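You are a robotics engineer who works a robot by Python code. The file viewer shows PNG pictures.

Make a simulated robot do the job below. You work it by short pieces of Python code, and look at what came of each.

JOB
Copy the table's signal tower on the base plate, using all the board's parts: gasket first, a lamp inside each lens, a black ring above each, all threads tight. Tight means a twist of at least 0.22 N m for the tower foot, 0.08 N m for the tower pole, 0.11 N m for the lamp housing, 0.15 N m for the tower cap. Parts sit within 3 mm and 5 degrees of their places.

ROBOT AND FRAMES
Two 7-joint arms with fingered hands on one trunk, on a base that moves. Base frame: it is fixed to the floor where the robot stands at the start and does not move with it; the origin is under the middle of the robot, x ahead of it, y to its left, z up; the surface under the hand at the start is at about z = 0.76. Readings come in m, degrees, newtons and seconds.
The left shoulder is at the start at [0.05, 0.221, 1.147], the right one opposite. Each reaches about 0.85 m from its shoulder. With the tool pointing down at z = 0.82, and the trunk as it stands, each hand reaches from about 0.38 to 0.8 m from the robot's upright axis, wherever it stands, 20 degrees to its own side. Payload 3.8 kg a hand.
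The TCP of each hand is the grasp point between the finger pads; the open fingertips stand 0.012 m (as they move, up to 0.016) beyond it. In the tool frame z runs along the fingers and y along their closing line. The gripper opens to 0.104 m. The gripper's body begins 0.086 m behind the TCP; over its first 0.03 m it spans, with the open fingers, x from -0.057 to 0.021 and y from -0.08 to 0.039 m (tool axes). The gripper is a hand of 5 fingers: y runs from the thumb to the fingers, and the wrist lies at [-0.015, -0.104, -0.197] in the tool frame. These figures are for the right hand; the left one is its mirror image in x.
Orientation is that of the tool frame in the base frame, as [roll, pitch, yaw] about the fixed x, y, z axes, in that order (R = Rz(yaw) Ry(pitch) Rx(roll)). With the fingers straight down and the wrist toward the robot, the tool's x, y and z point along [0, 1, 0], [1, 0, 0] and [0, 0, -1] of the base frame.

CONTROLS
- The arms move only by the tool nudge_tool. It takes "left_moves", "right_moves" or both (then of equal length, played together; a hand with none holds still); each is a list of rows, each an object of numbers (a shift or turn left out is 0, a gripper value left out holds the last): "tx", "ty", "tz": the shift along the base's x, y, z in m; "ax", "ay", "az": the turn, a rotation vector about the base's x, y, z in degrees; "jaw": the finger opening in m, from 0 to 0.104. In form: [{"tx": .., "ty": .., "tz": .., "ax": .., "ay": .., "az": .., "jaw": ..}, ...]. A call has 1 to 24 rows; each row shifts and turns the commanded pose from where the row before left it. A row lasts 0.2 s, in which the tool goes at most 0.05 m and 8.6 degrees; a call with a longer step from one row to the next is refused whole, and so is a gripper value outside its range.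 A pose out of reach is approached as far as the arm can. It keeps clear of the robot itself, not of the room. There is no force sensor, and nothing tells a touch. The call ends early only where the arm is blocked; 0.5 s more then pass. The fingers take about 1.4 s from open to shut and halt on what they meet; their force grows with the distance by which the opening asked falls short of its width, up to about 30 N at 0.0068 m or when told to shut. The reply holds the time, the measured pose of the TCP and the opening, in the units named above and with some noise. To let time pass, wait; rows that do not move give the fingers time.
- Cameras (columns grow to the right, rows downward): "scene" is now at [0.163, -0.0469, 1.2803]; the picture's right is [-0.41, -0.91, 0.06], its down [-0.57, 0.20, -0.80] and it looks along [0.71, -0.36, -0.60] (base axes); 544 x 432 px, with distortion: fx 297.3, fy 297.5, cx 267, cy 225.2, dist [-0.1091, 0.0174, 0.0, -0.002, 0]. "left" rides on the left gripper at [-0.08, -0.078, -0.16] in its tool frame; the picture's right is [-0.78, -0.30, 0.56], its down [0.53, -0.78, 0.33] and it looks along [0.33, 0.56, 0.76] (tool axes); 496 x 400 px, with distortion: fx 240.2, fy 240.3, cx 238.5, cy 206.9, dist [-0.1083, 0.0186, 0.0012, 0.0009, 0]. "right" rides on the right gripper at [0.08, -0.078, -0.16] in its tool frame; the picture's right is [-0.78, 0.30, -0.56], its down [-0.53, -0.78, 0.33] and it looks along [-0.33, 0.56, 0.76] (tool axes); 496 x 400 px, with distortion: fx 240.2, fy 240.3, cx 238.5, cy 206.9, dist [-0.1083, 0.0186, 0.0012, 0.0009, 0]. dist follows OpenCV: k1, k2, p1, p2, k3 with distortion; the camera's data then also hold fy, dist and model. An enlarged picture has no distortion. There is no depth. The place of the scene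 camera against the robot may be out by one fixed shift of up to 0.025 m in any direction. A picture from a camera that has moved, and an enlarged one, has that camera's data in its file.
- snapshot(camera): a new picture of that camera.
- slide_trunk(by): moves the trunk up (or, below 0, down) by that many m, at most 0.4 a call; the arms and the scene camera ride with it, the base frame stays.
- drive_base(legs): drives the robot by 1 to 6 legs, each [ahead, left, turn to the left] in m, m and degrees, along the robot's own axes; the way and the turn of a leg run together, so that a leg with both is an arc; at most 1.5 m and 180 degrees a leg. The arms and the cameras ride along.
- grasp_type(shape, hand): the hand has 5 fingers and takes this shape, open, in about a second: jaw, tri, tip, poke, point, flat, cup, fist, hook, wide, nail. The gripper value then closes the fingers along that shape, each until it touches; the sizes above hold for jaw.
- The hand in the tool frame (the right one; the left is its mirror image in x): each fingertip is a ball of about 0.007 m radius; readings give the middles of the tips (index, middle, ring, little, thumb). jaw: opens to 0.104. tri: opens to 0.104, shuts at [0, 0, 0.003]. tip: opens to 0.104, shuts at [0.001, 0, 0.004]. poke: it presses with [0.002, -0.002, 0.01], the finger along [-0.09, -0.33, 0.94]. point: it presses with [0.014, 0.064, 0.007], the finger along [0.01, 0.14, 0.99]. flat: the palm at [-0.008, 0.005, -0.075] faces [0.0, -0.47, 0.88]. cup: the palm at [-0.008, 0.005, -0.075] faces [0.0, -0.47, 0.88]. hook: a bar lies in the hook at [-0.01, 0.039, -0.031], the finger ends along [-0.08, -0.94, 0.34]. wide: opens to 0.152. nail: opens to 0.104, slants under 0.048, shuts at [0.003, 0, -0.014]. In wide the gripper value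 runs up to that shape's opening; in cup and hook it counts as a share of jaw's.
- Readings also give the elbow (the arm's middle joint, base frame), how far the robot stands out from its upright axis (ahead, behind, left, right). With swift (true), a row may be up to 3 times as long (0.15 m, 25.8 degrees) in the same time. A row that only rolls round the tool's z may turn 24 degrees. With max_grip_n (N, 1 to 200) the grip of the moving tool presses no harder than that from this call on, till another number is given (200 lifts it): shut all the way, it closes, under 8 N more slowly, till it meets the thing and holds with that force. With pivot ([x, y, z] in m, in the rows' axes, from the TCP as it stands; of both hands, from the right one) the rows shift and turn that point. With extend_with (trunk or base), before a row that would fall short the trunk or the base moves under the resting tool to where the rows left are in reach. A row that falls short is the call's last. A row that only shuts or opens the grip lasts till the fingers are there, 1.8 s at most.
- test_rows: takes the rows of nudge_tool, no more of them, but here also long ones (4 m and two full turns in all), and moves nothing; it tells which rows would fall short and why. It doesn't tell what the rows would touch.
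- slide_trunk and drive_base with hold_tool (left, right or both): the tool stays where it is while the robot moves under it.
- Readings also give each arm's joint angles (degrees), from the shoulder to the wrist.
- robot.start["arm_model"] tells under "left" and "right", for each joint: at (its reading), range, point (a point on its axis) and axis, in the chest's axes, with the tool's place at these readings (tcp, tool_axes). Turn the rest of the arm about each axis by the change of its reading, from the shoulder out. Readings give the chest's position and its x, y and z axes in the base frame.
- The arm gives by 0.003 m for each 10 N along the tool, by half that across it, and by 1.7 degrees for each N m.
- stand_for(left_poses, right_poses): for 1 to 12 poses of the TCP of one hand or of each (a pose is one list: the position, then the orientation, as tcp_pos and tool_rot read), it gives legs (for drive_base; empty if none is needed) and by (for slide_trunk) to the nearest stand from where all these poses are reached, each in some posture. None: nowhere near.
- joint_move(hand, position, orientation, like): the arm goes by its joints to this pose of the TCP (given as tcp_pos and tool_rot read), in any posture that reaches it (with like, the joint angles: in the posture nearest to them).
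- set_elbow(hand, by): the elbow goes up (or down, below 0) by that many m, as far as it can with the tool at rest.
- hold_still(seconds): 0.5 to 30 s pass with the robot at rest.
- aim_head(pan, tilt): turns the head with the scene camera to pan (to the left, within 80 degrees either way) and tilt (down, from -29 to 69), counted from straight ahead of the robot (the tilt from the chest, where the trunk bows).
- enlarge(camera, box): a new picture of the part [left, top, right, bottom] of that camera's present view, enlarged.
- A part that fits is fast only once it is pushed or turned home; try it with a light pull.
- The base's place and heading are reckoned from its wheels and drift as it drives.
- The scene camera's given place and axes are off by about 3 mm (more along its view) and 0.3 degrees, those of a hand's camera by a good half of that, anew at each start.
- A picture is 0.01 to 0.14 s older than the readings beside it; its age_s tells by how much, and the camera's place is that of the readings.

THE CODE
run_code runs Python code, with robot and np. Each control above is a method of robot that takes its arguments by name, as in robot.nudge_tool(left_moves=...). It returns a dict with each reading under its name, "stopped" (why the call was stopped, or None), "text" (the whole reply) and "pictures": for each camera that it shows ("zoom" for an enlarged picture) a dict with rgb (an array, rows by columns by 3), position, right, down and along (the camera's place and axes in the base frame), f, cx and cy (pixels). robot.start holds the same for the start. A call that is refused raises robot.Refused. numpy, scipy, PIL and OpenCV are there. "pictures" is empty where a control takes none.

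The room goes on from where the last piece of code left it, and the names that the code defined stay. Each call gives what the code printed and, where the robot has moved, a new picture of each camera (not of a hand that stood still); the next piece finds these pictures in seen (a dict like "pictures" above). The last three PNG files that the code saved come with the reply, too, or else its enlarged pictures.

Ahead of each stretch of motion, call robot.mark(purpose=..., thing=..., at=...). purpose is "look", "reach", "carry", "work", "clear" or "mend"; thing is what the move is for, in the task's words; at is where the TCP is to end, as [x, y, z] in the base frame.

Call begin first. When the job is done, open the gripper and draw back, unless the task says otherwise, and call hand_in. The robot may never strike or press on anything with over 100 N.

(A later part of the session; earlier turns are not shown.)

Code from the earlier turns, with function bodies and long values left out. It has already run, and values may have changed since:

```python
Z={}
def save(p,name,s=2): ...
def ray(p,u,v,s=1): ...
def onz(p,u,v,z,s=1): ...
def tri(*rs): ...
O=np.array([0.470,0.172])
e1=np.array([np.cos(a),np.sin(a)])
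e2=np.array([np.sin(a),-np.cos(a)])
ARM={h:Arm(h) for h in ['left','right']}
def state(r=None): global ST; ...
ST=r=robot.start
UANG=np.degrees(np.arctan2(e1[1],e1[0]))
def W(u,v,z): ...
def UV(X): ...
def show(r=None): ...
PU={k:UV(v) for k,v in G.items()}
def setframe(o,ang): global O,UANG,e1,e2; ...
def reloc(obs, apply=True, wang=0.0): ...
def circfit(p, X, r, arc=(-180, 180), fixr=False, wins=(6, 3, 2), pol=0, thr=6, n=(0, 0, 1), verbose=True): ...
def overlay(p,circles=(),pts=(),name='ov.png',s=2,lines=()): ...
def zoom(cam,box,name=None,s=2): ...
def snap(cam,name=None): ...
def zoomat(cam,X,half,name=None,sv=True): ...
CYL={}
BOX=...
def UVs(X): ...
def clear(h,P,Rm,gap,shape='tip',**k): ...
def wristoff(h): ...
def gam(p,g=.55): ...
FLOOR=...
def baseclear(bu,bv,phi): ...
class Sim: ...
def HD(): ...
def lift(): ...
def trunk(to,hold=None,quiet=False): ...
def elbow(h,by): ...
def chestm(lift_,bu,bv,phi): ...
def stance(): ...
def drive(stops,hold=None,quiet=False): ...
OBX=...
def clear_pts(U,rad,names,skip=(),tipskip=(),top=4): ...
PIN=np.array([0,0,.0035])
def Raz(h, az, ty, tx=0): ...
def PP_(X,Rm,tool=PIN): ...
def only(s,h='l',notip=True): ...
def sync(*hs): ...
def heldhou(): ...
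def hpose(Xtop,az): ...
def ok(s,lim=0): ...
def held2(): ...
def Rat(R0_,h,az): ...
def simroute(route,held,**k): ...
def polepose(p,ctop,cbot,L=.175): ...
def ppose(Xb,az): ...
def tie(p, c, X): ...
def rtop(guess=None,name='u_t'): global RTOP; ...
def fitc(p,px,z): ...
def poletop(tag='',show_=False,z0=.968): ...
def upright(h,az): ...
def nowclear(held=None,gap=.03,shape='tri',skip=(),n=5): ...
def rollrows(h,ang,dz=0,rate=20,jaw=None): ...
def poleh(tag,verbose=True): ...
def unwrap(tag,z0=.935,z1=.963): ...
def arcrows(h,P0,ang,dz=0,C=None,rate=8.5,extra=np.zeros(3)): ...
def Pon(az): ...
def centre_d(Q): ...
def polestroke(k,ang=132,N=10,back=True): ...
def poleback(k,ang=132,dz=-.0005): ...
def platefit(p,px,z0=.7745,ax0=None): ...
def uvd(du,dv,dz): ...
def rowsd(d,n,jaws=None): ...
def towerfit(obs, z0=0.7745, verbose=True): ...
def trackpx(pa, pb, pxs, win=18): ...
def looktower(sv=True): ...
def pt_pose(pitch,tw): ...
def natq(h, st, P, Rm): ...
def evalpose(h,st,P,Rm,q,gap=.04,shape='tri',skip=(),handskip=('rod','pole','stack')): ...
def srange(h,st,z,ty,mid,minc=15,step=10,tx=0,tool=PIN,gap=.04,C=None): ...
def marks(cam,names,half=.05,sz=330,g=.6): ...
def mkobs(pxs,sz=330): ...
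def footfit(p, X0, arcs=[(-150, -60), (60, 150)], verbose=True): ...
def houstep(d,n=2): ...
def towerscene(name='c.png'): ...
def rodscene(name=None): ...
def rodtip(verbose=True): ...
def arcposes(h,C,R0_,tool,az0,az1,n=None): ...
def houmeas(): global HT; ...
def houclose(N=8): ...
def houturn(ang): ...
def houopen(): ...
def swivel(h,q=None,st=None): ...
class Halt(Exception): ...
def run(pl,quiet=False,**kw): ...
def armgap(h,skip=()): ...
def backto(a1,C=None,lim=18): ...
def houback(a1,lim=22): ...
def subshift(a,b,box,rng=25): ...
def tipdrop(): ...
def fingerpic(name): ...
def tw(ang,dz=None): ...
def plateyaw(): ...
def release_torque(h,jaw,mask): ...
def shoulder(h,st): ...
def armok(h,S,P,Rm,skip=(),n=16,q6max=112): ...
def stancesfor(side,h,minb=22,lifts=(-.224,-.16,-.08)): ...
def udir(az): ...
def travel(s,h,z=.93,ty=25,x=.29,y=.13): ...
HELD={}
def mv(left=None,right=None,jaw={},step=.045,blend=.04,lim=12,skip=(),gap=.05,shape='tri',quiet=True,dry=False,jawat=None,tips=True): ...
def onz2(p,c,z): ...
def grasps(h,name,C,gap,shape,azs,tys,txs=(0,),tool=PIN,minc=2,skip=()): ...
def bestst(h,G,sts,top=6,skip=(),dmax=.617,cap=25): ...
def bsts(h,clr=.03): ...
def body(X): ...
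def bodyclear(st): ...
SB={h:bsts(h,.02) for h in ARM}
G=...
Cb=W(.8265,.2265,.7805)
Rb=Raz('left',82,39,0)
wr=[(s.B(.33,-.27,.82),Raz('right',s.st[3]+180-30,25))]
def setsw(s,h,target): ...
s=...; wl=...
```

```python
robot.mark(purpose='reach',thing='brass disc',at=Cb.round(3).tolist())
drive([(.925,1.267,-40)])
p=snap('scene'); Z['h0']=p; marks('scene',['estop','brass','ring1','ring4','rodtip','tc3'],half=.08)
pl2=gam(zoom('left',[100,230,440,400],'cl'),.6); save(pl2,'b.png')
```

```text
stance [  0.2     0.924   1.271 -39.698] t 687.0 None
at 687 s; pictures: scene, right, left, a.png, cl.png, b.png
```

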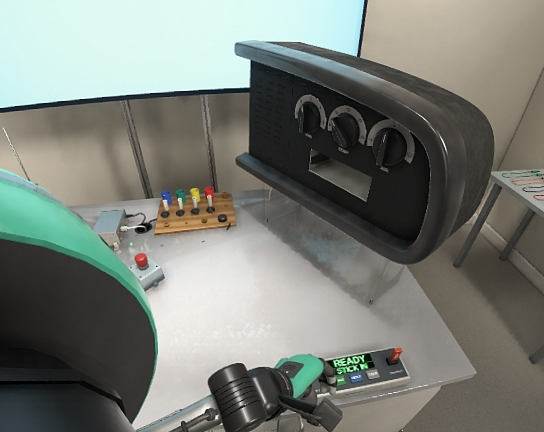

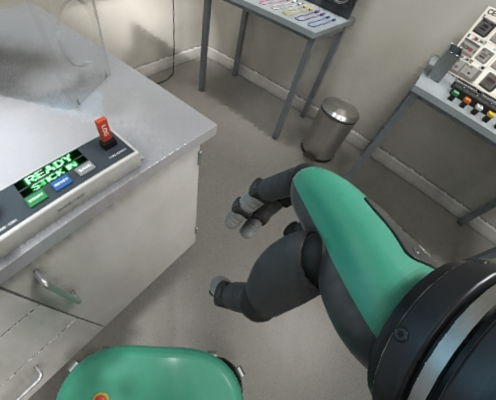

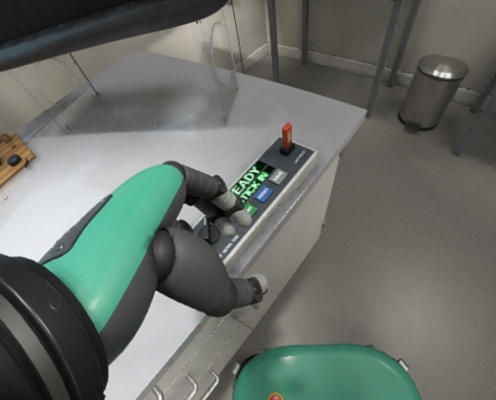

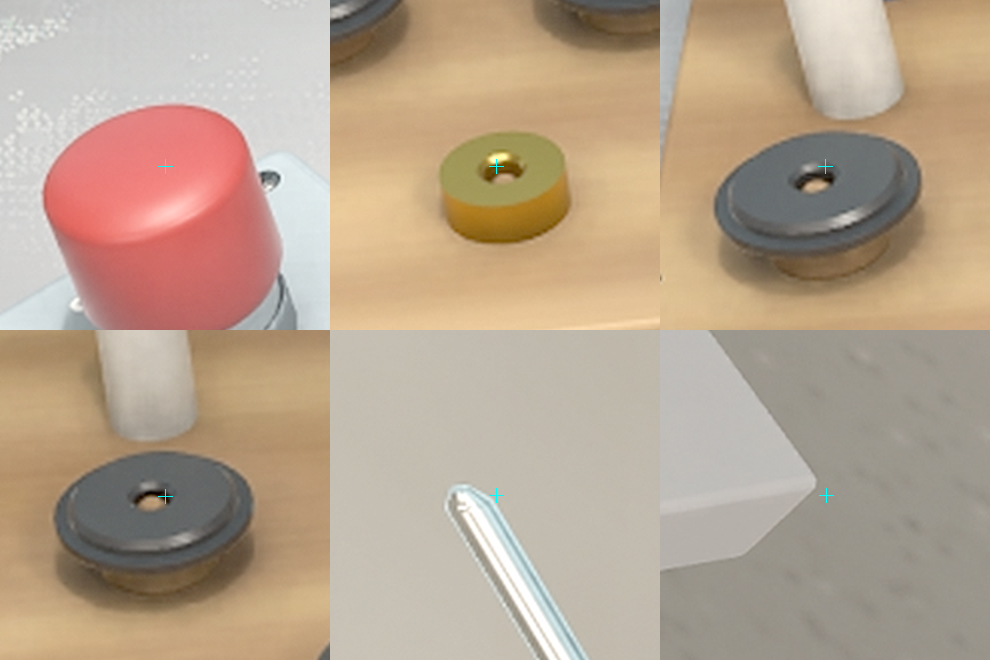

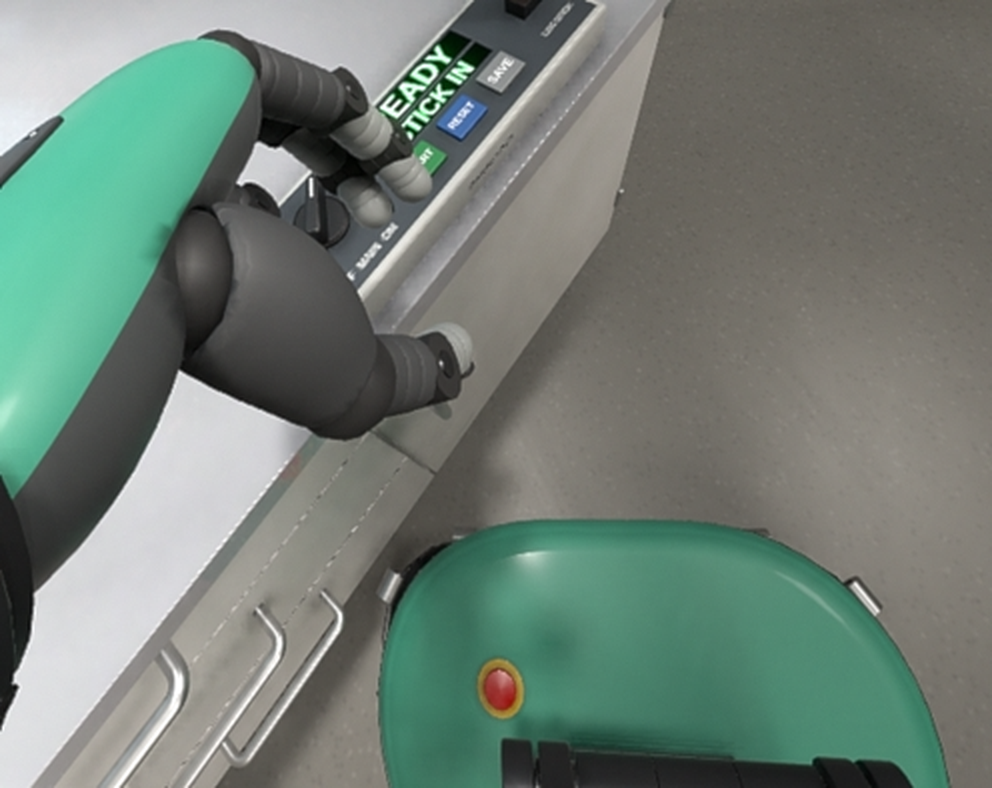

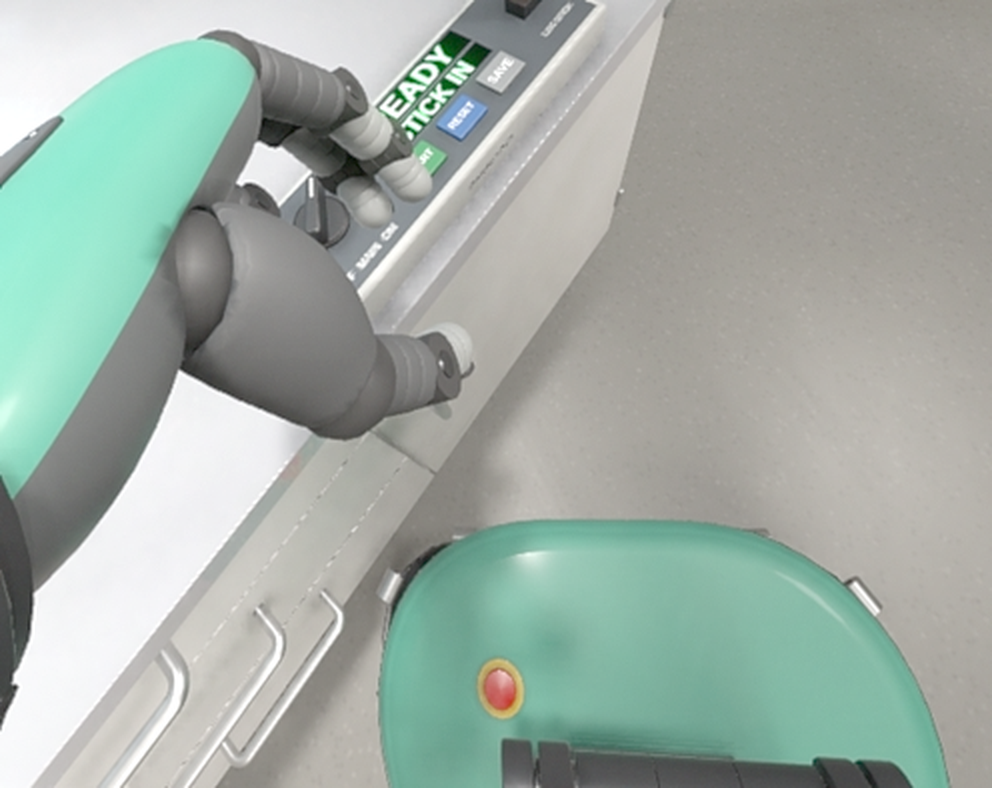

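```python
reloc(mkobs([(147,170),(503,168),(814,180),(150,495),(459,492),(815,483)])); print(np.round(stance(),3))
Cb=W(.8265,.2265,.7805); Rb=Raz('left',82,39,0)
state(robot.grasp_type(shape='tip',hand='left'))
s=Sim(); wl=[(W(.93,.80,.92),Raz('left',120,30)),(W(.845,.415,.88),Raz('left',86,37))]; wr=[(s.B(.33,-.27,.82),Raz('right',s.st[3]+180-30,25))]
mv(left=wl,right=wr,jaw={'left':.04},shape='tip',gap=.08,blend=.08)
elbow('left',.07); print(swivel('left'))
```

```text
base uv [0.9235 1.2714] -> [0.9221 1.271 ] dang 0.18 res mm [1.7 3.3 1.8 0.9 1.7 0.9]
[  0.2     0.922   1.271 -39.514]
rows 17 clear [(97.7, 'panel', 'l', 'tip'), (104.9, 'estopb', 'l', 'little'), (105.7, 'estop', 'l', 'little')] err 0.0002 
   left [0.8462 0.4189 0.8808] q [26.3, 30.0, 20.7, 37.6, -25.1, -35.2, 106.8] swivel (18.3, 0.072) [(185.2, 'dash', 'wr'), (185.2, 'hood', 'wr')]
   right [1.3487 1.2689 0.8222] q [-30.7, 37.9, -5.2, 103.9, 36.0, -24.0, 31.6] swivel (62.9, 0.225) [(448.1, 'panel', 'wr'), (461.9, 'table', 'wr')]
left [38.0, 53.2, -61.9, 37.6, 19.2, -36.8, 145.1] [0.7488 0.8362 1.2079] None
(96.3, 0.072)
at 694 s; pictures: scene, right, left
```

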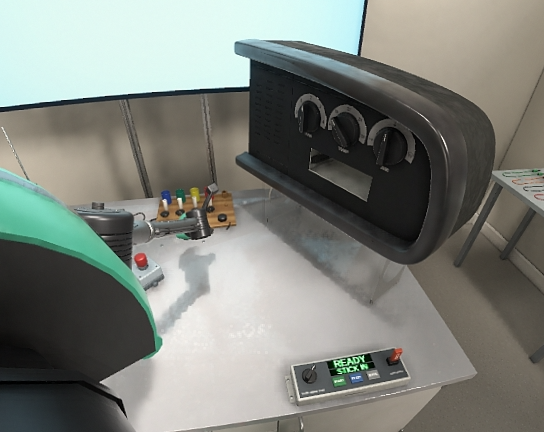

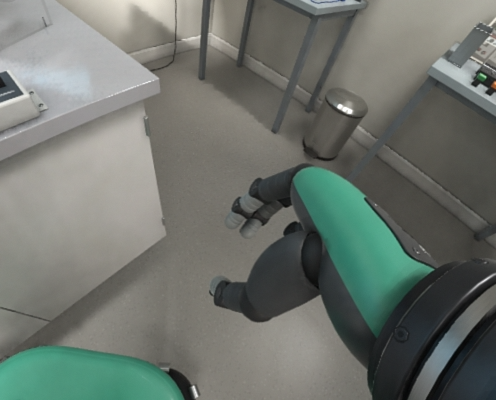

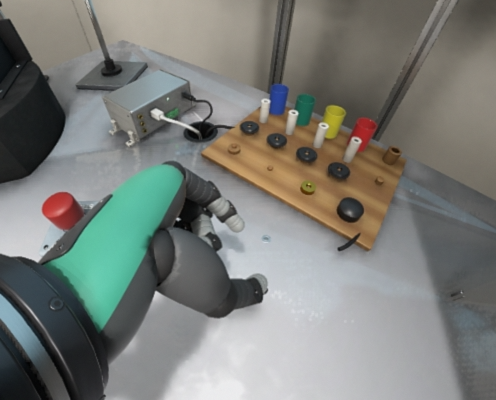

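```python
def trunk_safe(stages,hold,h,minsw=65,lim=15):
    for to in stages:
        s=Sim(held=HELD,gap=.04,shape='tip').trunk('t',to,hold=('left','right') if hold=='both' else (hold,)); L=sorted((v[0],k[0],k[1],v[1]) for k,v in s.worst.items() if k[0] not in('self','handle','cab'))
        if L[0][0]<lim: raise Halt(str(L[:3]))
        r=trunk(to,hold=hold,quiet=True); print('lift %.3f'%lift(),r['stopped'],'swivel',swivel(h),armgap(h),r[h+'_joint angles'],'sim',L[:2])
        if r['stopped']: raise Halt(r['stopped'])
        if swivel(h)[0]<minsw: raise Halt('elbow low')
trunk_safe([-.08,-.224],'left','left'); show()
```

```text
lift -0.080 None swivel (106.1, 0.208) [(131.9, 'turn', 'elbow'), (183.9, 'dash', 'wr')] [52.0, 103.0, -50.8, 95.0, 48.0, -60.0, 133.9] sim [(106.0, 'estopb', 'l', 'little'), (106.4, 'estop', 'l', 'little')]
lift -0.224 None swivel (109.3, 0.215) [(29.0, 'table', 'shoulder'), (61.4, 'panel', 'shoulder')] [69.3, 125.9, -38.0, 99.0, 74.4, -64.2, 115.3] sim [(29.0, 'table', 'l', 'shoulder'), (61.4, 'panel', 'l', 'shoulder')]
left uvz [0.8446 0.4183 0.8828] rot [-179.6, 37.2, -158.0] gap 0.0396 q [69.3, 125.9, -38.0, 99.0, 74.4, -64.2, 115.3] elbow [0.6753 0.8612 1.0076]
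right uvz [1.3477 1.2685 0.3976] rot [-179.9, -25.1, 83.0] gap 0.0395 q [-38.2, 34.5, 12.8, 127.2, 36.0, -16.1, 27.9] elbow [1.1216 1.6125 0.7587]
t 701.6 base uv [0.9221 1.2709] hd 5.9 chest [0.6999, -1.3571, 0.8924] pitch 30.7 trunk [-0.001, 0.455] out [0.506, 0.347, 0.751, 0.464] stopped None
at 702 s; pictures: scene, right
```

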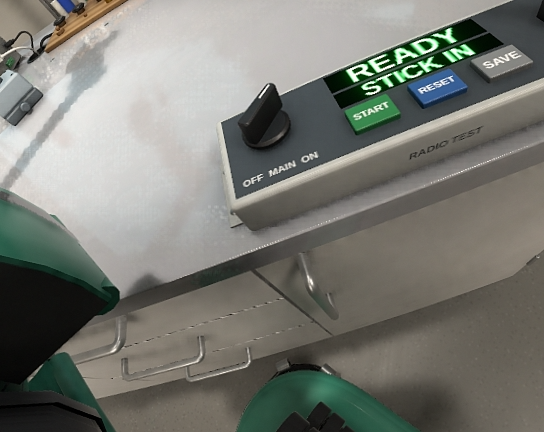

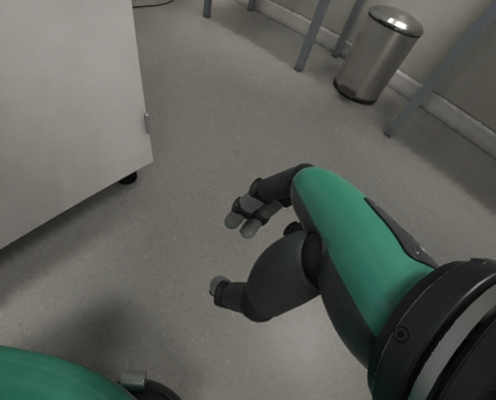

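```python
def aimat(X,dt=0):
    Pc=np.array(ST['chest position']); Rc=np.array(ST['chest axes']).T; hp=Pc+Rc@[.05,0,.2]; d=Rc.T@(X-hp); pan=np.degrees(np.arctan2(d[1],d[0])); tilt=np.degrees(np.arctan2(-d[2],np.hypot(*d[:2])))+dt
    print('pan %.0f tilt %.0f'%(pan,tilt)); state(robot.aim_head(pan=float(np.clip(pan,-80,80)),tilt=float(np.clip(tilt,-29,69))))
aimat(Cb); sync('left')
pb=gam(zoomat('left',W(.8265,.2265,.78),.045,'b1',sv=False),.6); overlay(pb,[(W(.8265,.2265,.783),.0115)],name='a.png')
pc=gam(zoomat('left',W(.886,.2295,.785),.035,'c1',sv=False),.5); overlay(pc,[(W(.886,.2295,.773),.0185)],name='b.png')
ps=gam(zoomat('scene',W(.85,.2265,.78),.08,'b1s',sv=False),.6); overlay(ps,[(W(.8265,.2265,.783),.0115),(W(.886,.2295,.773),.0185)],name='c.png')
```

```text
pan 64 tilt 3
at 703 s; pictures: scene, a.png, b.png, c.png
```

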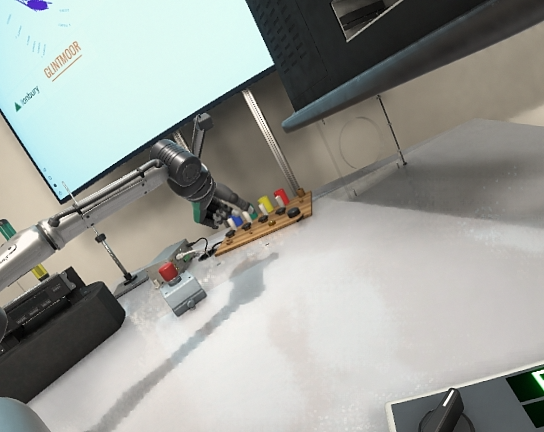

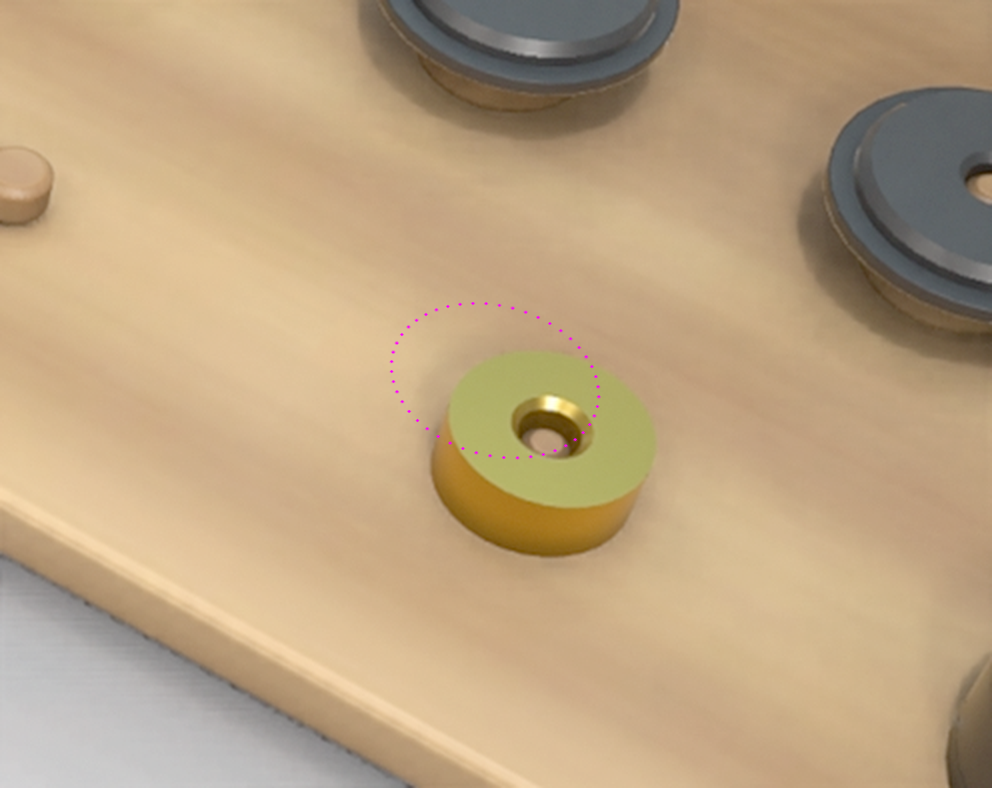

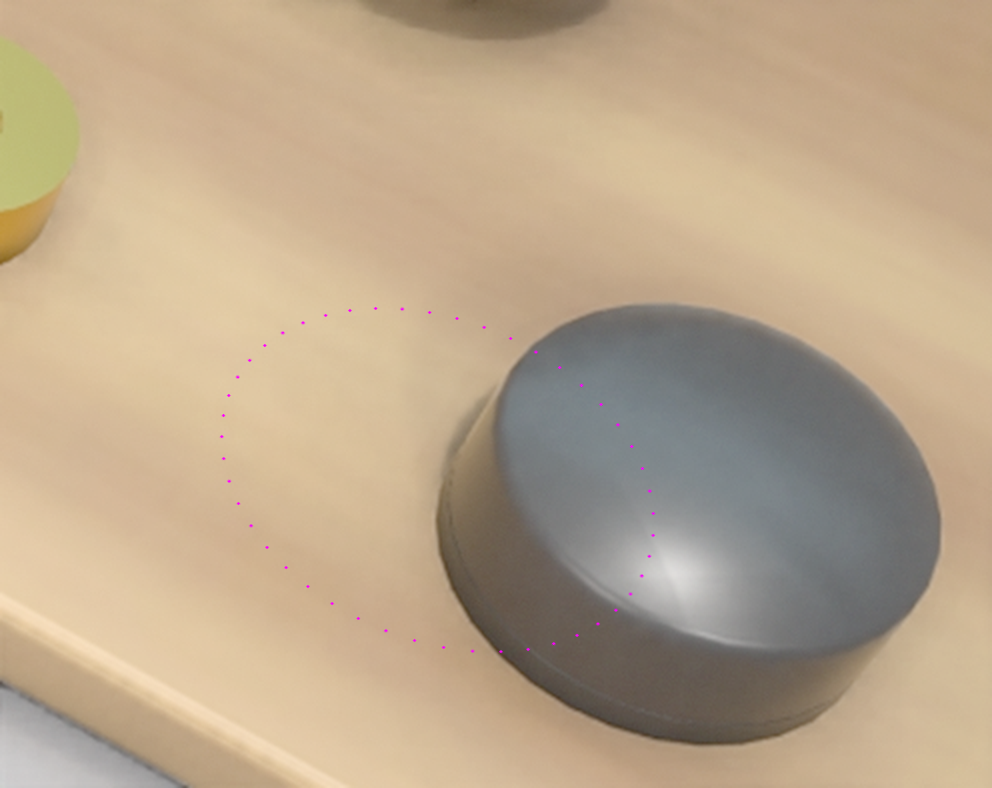

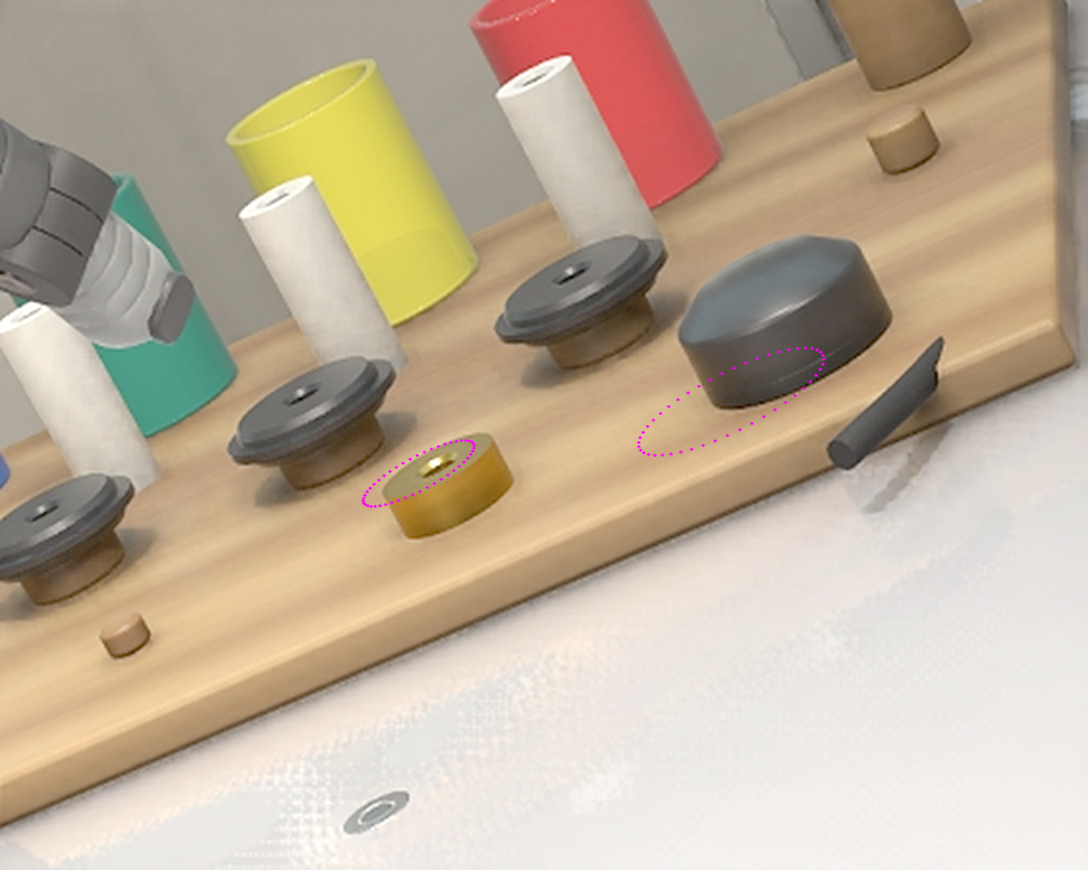

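```python
import inspect
print(CYL); print(BOX); print(OBX); print(FLOOR); print(PU); print(HELD, UANG)
show()
p=snap('left'); save(p,'L.png',2); Z['L']=p
p=snap('scene'); save(p,'S.png',2); Z['S']=p
zoomat('left',W(.84,.2,.78),.09,'b2')
```

```text
{'blue': (np.float64(0.6688589062526705), np.float64(0.06845030496063276), 0.0185, 0.772, 0.824), 'green': (np.float64(0.7286464623516431), np.float64(0.06839618048142679), 0.0185, 0.772, 0.824), 'yellow': (np.float64(0.7887966909587306), np.float64(0.06840006093749987), 0.0185, 0.772, 0.824), 'red': (0.8525, 0.0655, 0.0185, 0.772, 0.824), 'lamp1': (np.float64(0.6704732926399819), np.float64(0.11740032427041983), 0.0087, 0.772, 0.817), 'ring1': (np.float64(0.6722672536277411), np.float64(0.1670229600509294), 0.0187, 0.772, 0.788), 'lamp2': (np.float64(0.7302801818449912), np.float64(0.11743711602878096), 0.0087, 0.772, 0.817), 'ring2': (np.float64(0.7314270908808422), np.float64(0.1672672872975242), 0.0187, 0.772, 0.788), 'lamp3': (np.float64(0.7890695044206212), np.float64(0.11801634970758565), 0.0087, 0.772, 0.817), 'ring3': (np.float64(0.7910787661872206), np.float64(0.16743752915115445), 0.0187, 0.772, 0.788), 'lamp4': (0.8525, 0.1148, 0.0087, 0.772, 0.817), 'ring4': (0.8535, 0.1645, 0.0187, 0.772, 0.788), 'gped': (0.681, 0.2275, 0.009, 0.772, 0.784), 'brass': (0.8265, 0.2265, 0.0115, 0.772, 0.783), 'cap': (0.886, 0.2295, 0.0185, 0.772, 0.795), 'polesock': (0.9146, 0.0586, 0.012, 0.772, 0.803), 'model': (0.059, 0.3245, 0.021, 0.76, 1.185), 'postA': (0.52, -0.165, 0.035, 0, 1.5), 'postB': (0.89, -0.19, 0.035, 0, 1.5), 'estop': (np.float64(0.6538160030271176), np.float64(0.4895617840308712), 0.056, 0.76, 0.815), 'newfoot': (0.2354, 0.186, 0.012, 0.776, 0.809), 'newfl': (0.2354, 0.186, 0.027, 0.776, 0.787), 'fped': (0.754,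 0.2275, 0.005, 0.772, 0.782), 'peg': (0.915, 0.1286, 0.0065, 0.772, 0.784), 'pole': (np.float64(0.2329), np.float64(0.1905), 0.007, 0.8, 0.966), 'rod': (np.float64(0.2329), np.float64(0.1905), 0.003, 0.97, 1.2), 'housing': (np.float64(0.2329), np.float64(0.1905), 0.0185, 0.952, 0.976), 'stick': (1.289, 0.888, 0.01, 0.79, 0.853), 'estopb': (np.float64(0.6538160030271176), np.float64(0.4895617840308712), 0.02, 0.76, 0.86)}
{'table': ((0, 1.505), (0, 0.944), (0, 0.76)), 'board': ((0.625, 0.945), (0.03, 0.267), (0.76, 0.772)), 'plate': ((0.14, 0.33), (0.09, 0.283), (0.76, 0.775)), 'box': ((0.38, 0.54), (0.17, 0.33), (0.76, 0.835)), 'screen': ((-0.14, 1.515), (-0.2, -0.075), (1.165, 2)), 'wall': ((-2, 3), (-1, -0.42), (0, 3)), 'turn': ((0.07, 0.5), (0.34, 0.9), (0.76, 0.97)), 'bench': ((-1.5, -0.678), (0.42, 1.97), (0.8, 0.89)), 'benchtop': ((-1.5, -0.85), (0.42, 1.97), (0.9, 1.1)), 'audio': ((2.35, 3), (-0.07, 0.77), (0, 1.2)), 'side': ((0.0, 1.7), (2.28, 3), (0, 1.1)), 'vise': ((-0.8, -0.58), (1.72, 1.97), (0.85, 1.03)), 'audio2': ((2.33, 3), (1.22, 2.25), (0, 1.1)), 'panel': ((1.03, 1.32), (0.843, 0.933), (0.76, 0.82))}
{'dash': (array([1.19, 0.07]), (-0.29, 0.015), (-0.015, 0.72), (0.972, 1.45)), 'acrL': (array([1.228, 0.155]), (-0.195, 0.005), (-0.008, 0.012), (0.76, 1.0)), 'acrR': (array([1.44 , 0.615]), (-0.195, 0.005), (-0.012, 0.012), (0.76, 1.0)), 'hood': (array([1.19, 0.07]), (-0.29, -0.15), (-0.028, 0.72), (0.965, 1.45))}
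{'cab': ((0.02, 1.498), (0.022, 0.912)), 'wall': ((-3, 4), (-2, -0.435)), 'bench': ((-1.5, -0.745), (0.44, 1.96)), 'audio': ((2.42, 3), (-0.05, 0.75)), 'side': ((0.05, 1.55), (2.3, 3)), 'stand': ((0.42, 1.0), (-0.5, 0.0)), 'audio2': ((2.39, 3), (1.25, 2.2)), 'cord': ((1.4, 1.6), (-0.5, -0.23)), 'cord2': ((1.6, 2.2), (-0.5, -0.32)), 'handle': ((0.67, 0.845), (0.9, 0.935))}
{'stud': array([0.2437, 0.1857, 0.7843]), 'gasket': array([0.6795, 0.2281, 0.7853]), 'foot': array([0.7543, 0.2277, 0.8007]), 'poletop': array([0.9126, 0.0685, 0.9476]), 'rodtop': array([0.918 , 0.134 , 1.0114]), 'cap': array([0.885 , 0.2299, 0.7941]), 'gasketpeg': array([0.6822, 0.2272, 0.7837]), 'ring1': array([0.672 , 0.166 , 0.7885]), 'ring2': array([0.7314, 0.1673, 0.7877]), 'ring3': array([0.7911, 0.1674, 0.788 ]), 'ring4': array([0.853 , 0.165 , 0.7885]), 'brass': array([0.8265, 0.2265, 0.783 ]), 'lamp1': array([0.6705, 0.1174, 0.8158]), 'lamp2': array([0.7303, 0.1174, 0.8158]), 'lamp3': array([0.7891, 0.118 , 0.8166]), 'lamp4': array([0.8507, 0.1172, 0.8153]), 'blue': array([0.6689, 0.0685, 0.8234]), 'green': array([0.7286, 0.0684, 0.8236]), 'yellow': array([0.7888, 0.0684, 0.8234]), 'red': array([0.8472, 0.0689, 0.8242]), 'housing': array([0.9178, 0.1342, 0.7976]), 'bcorner_far': array([0.9438, 0.2663, 0.772 ]), 'tcorner': array([0.  , 0.  , 0.76]), 'model': array([0.0589, 0.3213, 0.765 ]), 'pc1': array([0.2601, 0.0913, 0.7724]), 'pc2': array([0.3294, 0.2113, 0.7737]), 'pc3': array([0.2107, 0.2807, 0.7726]), 'pc4': array([0.1415, 0.1608, 0.7713]), 'pole': array([0.9126, 0.0685, 0.9476]), 'tcorner2': array([0.  , 0.94, 0.76]), 'boss': array([0.2354, 0.186 , 0.808 ]), 'fcorner': array([1.495, 0.   , 0.76 ]), 'ptop': array([0.2354, 0.186 , 0.9645]), 'tc3': array([1.502, 0.94 , 0.76 ]), 'estop': array([0.654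, 0.489, 0.859]), 'stick': array([1.2895, 0.888 , 0.851 ]), 'rodtip': array([0.234, 0.186, 1.189])}
{} -33.61357950512126
left uvz [0.8467 0.4172 0.8823] rot [-179.69639462052345, 37.01681299837681, -158.1896364948186] gap 0.0396 q [69.2, 125.9, -38.0, 99.0, 74.4, -64.1, 115.3] elbow [0.6777 0.8622 1.0085]
right uvz [1.3477 1.27   0.3968] rot [-179.9, -25.1, 82.9] gap 0.0395 q [-38.0, 34.5, 12.7, 127.1, 36.0, -16.2, 27.9] elbow [1.1243 1.6113 0.7575]
t 703.0 base uv [0.9221 1.2709] hd 5.9 chest [0.7003, -1.357, 0.8922] pitch 30.7 trunk [-0.001, 0.455] out [0.506, 0.347, 0.751, 0.464] stopped None
at 703 s; pictures: L.png, S.png, b2.png
```

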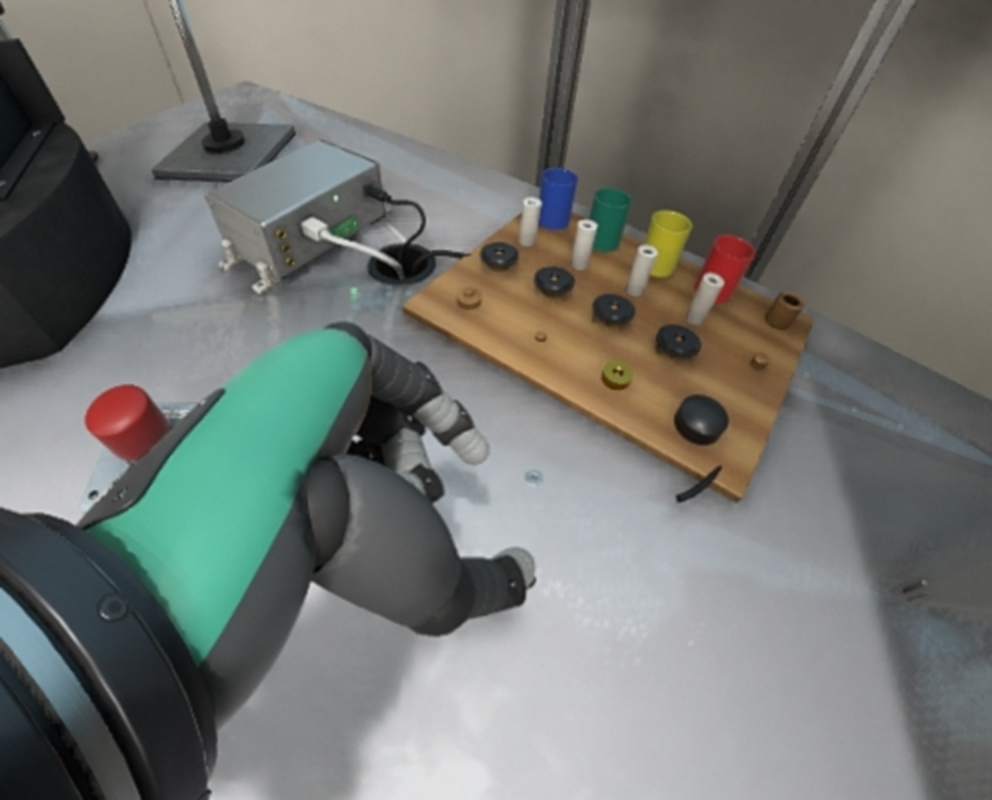

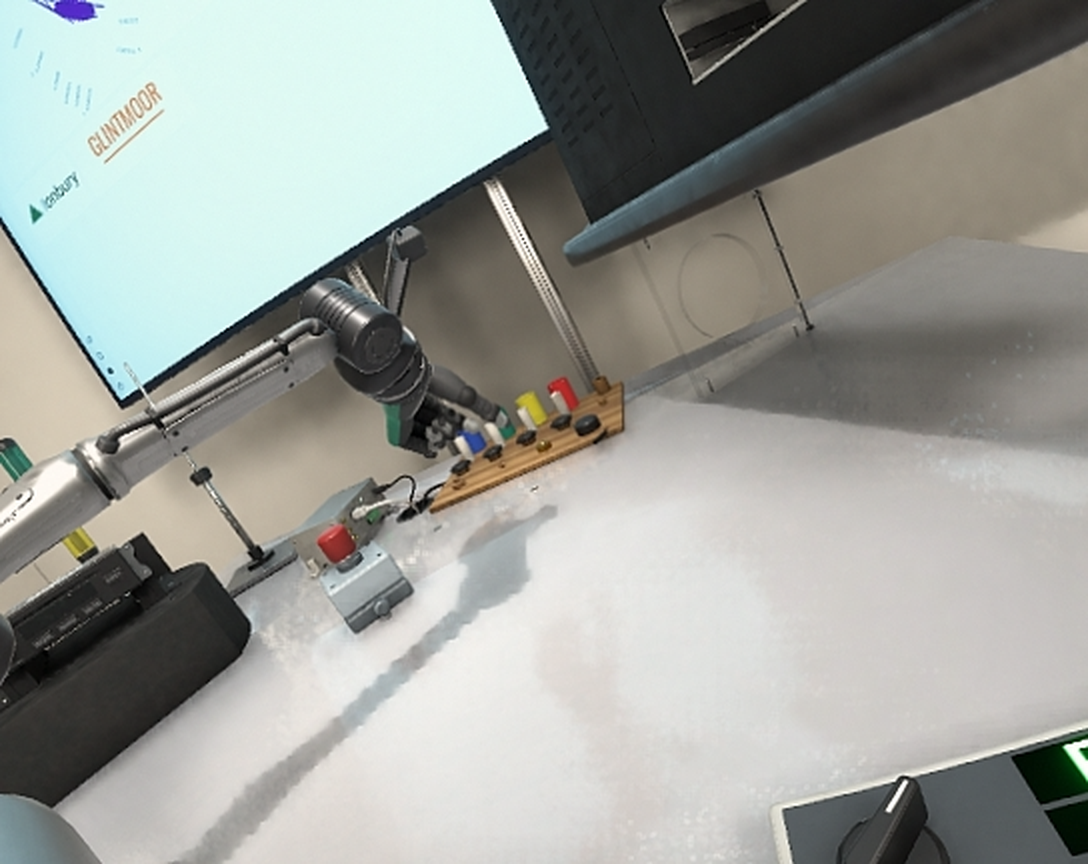

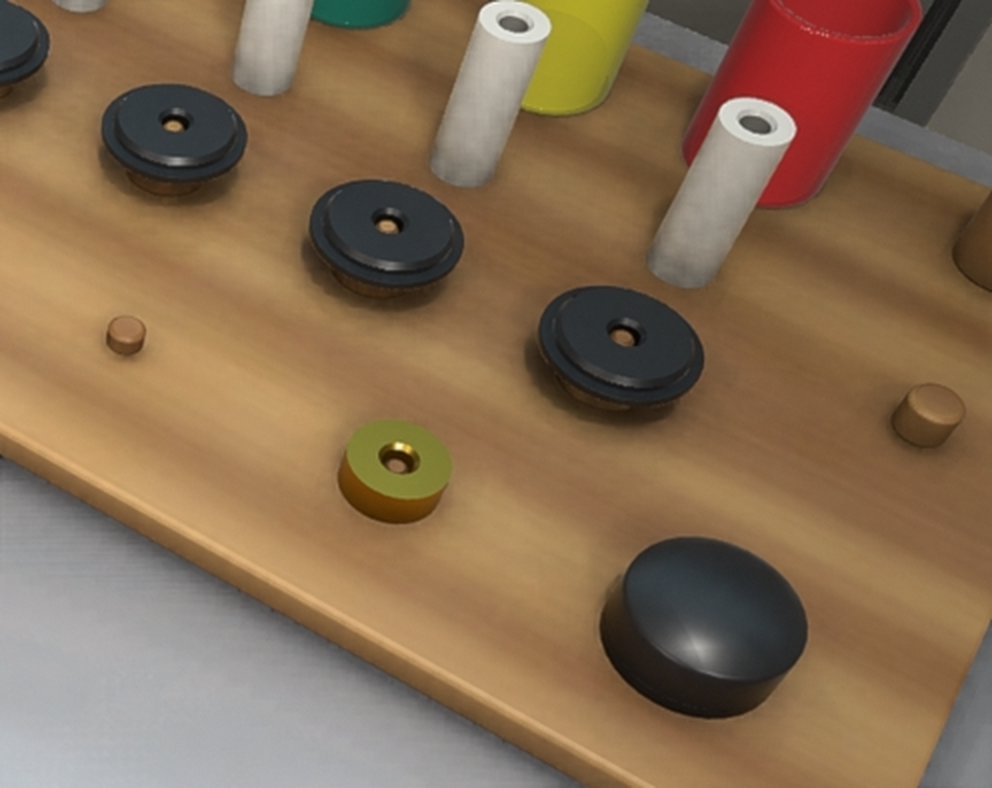

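```python
import re
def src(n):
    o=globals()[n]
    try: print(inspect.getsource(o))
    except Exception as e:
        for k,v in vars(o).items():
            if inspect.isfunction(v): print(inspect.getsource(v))
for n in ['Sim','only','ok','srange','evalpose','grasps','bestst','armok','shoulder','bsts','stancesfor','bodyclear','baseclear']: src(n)
```

```text
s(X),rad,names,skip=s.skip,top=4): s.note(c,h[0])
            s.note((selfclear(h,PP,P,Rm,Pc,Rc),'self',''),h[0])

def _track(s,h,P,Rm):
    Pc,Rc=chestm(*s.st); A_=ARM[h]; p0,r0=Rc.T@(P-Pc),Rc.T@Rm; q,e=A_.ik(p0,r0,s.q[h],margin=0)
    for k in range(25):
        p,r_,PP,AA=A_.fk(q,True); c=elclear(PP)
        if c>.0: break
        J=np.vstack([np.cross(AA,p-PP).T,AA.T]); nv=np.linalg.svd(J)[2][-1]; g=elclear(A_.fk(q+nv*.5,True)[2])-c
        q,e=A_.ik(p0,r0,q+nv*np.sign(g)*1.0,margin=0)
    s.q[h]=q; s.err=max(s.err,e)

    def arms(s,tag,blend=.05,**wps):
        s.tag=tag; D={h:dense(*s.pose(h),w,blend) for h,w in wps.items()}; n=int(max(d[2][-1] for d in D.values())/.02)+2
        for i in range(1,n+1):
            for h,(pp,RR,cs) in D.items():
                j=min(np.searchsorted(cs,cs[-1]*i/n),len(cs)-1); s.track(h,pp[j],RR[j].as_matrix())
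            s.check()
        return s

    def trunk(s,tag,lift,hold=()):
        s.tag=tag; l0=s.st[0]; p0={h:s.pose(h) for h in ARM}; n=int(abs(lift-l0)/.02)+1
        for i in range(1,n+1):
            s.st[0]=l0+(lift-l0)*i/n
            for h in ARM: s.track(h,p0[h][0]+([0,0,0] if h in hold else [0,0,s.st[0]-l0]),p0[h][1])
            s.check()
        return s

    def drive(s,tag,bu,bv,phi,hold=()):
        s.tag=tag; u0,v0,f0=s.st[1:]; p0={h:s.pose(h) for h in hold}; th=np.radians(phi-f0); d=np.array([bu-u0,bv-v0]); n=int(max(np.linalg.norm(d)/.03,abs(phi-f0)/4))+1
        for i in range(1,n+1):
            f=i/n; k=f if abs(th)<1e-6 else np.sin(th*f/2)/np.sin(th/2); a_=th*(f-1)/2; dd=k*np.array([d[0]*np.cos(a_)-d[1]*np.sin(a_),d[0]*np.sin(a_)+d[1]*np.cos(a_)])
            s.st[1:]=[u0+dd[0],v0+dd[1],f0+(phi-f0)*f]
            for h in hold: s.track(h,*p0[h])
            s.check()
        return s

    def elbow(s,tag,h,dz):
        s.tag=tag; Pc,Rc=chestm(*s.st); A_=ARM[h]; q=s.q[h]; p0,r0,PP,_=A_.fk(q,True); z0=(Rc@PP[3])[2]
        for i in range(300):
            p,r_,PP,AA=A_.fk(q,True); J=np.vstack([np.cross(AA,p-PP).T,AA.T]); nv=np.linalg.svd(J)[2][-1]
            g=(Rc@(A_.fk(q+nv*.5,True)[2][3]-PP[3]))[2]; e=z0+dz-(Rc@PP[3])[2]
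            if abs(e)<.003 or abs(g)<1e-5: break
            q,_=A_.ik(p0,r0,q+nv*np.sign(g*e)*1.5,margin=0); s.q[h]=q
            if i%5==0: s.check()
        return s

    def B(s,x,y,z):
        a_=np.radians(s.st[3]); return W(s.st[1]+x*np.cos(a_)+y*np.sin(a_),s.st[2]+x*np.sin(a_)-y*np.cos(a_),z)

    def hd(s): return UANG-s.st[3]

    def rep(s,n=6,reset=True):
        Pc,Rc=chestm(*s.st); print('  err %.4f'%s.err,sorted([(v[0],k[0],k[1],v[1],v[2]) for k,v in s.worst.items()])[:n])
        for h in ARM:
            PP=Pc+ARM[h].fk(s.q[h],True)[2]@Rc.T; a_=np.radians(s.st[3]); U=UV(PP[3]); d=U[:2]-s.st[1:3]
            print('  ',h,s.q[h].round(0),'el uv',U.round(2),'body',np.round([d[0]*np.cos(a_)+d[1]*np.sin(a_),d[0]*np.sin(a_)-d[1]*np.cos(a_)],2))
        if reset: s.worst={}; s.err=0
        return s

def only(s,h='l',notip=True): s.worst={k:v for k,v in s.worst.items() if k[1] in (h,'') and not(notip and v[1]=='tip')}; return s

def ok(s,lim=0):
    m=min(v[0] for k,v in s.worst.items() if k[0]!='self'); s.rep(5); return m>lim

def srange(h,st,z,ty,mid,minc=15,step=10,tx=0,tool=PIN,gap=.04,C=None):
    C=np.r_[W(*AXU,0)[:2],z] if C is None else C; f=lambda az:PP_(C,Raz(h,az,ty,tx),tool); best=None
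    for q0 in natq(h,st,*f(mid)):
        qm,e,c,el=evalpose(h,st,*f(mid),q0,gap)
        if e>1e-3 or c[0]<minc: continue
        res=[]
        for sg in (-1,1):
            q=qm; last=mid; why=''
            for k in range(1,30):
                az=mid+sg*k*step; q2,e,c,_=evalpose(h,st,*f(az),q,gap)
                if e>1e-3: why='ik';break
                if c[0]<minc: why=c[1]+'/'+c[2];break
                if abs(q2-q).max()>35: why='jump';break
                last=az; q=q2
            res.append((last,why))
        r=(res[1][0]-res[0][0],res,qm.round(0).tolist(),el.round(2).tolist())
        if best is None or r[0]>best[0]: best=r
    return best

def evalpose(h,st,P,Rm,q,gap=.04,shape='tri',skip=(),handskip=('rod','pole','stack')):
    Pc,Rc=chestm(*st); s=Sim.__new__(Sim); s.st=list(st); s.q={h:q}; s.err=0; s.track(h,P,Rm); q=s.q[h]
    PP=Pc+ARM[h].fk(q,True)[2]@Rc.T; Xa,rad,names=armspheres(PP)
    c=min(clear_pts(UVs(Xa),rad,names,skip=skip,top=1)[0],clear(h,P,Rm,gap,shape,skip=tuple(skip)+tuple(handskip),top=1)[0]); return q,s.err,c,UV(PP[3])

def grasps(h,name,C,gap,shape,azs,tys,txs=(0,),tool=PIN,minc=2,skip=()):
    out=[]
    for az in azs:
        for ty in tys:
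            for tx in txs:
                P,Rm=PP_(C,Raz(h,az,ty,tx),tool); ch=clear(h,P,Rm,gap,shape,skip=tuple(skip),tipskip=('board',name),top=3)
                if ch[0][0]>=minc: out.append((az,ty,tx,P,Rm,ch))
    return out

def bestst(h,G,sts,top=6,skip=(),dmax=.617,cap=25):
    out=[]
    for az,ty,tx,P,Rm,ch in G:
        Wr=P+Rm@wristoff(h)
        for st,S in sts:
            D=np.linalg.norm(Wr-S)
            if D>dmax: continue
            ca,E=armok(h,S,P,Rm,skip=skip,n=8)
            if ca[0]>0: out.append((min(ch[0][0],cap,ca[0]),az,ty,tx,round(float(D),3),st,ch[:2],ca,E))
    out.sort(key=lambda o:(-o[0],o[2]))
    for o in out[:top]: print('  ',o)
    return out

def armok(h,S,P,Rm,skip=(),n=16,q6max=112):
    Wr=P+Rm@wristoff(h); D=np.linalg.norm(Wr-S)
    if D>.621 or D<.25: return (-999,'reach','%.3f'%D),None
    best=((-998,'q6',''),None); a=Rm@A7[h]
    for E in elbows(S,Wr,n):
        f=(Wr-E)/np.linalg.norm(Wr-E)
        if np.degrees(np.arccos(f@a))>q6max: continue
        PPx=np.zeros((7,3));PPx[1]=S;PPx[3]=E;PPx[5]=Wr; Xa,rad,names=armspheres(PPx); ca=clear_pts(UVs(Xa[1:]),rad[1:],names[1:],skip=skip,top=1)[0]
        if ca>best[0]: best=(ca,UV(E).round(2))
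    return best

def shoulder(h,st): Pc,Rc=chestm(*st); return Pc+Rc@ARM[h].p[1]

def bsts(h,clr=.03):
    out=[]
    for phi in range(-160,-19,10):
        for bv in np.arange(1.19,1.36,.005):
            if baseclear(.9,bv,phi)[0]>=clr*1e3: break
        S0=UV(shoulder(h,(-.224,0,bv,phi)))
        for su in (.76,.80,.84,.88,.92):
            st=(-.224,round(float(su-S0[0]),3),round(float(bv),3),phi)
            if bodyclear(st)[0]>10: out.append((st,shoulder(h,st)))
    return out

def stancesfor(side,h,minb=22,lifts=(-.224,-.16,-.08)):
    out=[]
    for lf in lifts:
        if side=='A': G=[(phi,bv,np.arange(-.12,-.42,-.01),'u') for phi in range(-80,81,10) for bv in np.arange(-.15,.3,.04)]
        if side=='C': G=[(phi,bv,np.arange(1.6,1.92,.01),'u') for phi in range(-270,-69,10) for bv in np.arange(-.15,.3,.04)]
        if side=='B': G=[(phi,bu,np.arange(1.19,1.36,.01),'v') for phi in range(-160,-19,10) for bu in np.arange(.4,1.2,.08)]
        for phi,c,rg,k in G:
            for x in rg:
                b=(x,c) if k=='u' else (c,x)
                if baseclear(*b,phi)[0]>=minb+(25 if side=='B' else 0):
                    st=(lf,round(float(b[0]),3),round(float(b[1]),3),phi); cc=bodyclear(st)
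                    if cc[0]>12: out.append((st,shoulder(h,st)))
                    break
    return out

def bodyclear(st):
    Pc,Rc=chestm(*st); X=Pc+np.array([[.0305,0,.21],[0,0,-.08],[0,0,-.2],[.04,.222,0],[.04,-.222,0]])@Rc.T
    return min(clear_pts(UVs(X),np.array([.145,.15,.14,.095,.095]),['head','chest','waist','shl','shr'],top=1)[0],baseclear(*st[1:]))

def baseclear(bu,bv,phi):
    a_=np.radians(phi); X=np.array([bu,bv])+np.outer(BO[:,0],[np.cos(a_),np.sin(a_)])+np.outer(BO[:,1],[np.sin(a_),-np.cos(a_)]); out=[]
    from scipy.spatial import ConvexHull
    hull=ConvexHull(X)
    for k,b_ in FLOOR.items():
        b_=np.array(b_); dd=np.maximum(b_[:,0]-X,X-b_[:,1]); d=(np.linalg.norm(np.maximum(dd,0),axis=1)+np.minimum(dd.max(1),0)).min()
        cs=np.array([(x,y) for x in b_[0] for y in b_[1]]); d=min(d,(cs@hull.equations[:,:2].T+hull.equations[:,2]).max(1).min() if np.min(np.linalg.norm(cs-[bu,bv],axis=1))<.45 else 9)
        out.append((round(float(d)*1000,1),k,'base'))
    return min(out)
at 703 s; pictures: none, as the robot has not moved
```

```python
p=Z['b2']
for z in (.781,.783,.785):
    X=onz(p,399,459,z,2); Xb,rb=circfit('b2',X,.0115,wins=(4,3,2))
Xt,res=tri(ray(p,399,459,2),ray(Z['b1s'],437,465,2)); print(UV(Xt),res)
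pz=zoomat('left',W(.833,.229,.783),.022,'b3')
for n,(c,r_) in dict(ring2=(176,120),ring3=(388,220),ring4=(625,332)).items(): print(n,UV(onz(p,c,r_,.7885,2)))
for n,(c,r_) in dict(lamp3=(513,23),lamp4=(757,123)).items(): print(n,UV(onz(p,c,r_,.817,2)))
print(PIN, ST['left_fingertips'])
```

```text
circle [0.8344 0.2269 0.781 ] dia 22.95 n 86 mad 0.04
circle [0.8348 0.2287 0.783 ] dia 22.78 n 86 mad 0.04
circle [0.8352 0.2306 0.785 ] dia 22.62 n 86 mad 0.04
[0.8337 0.2313 0.7847] [1.7, 1.7]
ring2 [0.7383 0.1691 0.7885]
ring3 [0.7978 0.168  0.7885]
ring4 [0.8581 0.1671 0.7885]
lamp3 [0.7974 0.1201 0.817 ]
lamp4 [0.8574 0.1185 0.817 ]
[0.     0.     0.0035] [[0.0004, 0.0272, 0.004], [0.0088, -0.0039, -0.0482], [0.0251, -0.0068, -0.0541], [0.036, -0.0074, -0.0624], [-0.0003, -0.0277, 0.0033]]
at 703 s; pictures: b3.png
```

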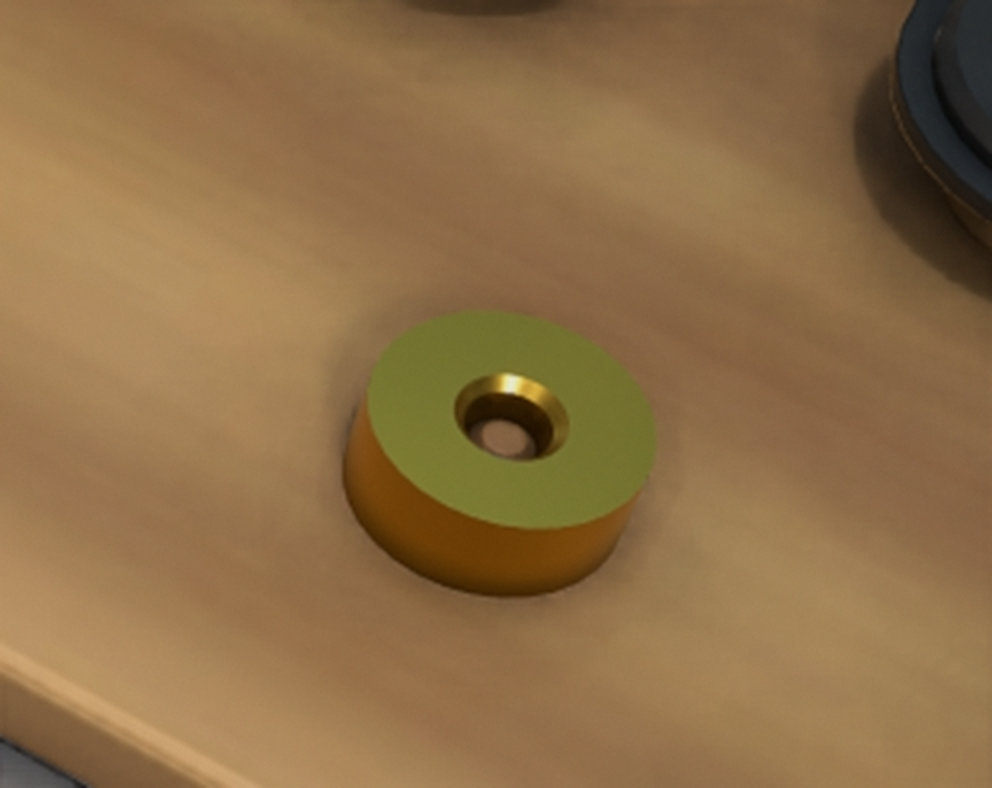

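```python
Xb,rb=circfit('b3',onz(Z['b3'],512,418,.7825,2),.0115,wins=(6,3,2))
setframe(O+e1*.0068+e2*.0015,UANG); print('brass',UV(Xb)); print(np.round(stance(),3))
CYL['brass']=(*UV(Xb)[:2],.0115,.772,.783)
sync('left')
Rb=Raz('left',82,39,0); Pg,_=PP_(np.r_[Xb[:2],.7800],Rb)
print(clear('left',Pg,Rb,.036,'tip',tipskip=('brass',),top=5))
Ppre=Pg+uvd(0,.02,.035)
s=mv(left=[(Pg+uvd(0,.06,.07),Rb),(Ppre,Rb),(Pg+[0,0,.015],Rb),(Pg,Rb)],shape='tip',gap=.036,dry=True,tips=False)
print(s.q['left'].round(0), np.linalg.norm(Pg+Rb@wristoff('left')-shoulder('left',stance())))
```

```text
circle [0.8349 0.2282 0.7825] dia 22.81 n 88 mad 0.03
brass [0.8281 0.2267 0.7825]
[ -0.224   0.915   1.269 -39.514]
[(0.4, 'board', 'tip'), (10.8, 'cap', 'tip'), (11.6, 'brass', 'middle'), (12.4, 'table', 'tip'), (21.3, 'fped', 'middle')]
rows 7 clear [(66.5, 'panel', 'l', 'shoulder'), (100.1, 'estopb', 'l', 'little'), (100.8, 'estop', 'l', 'little')] err 0.0002 
[-18. 115.  20.  37.  90. -44. 101.] 0.6075728439987682
at 703 s; pictures: scene
```

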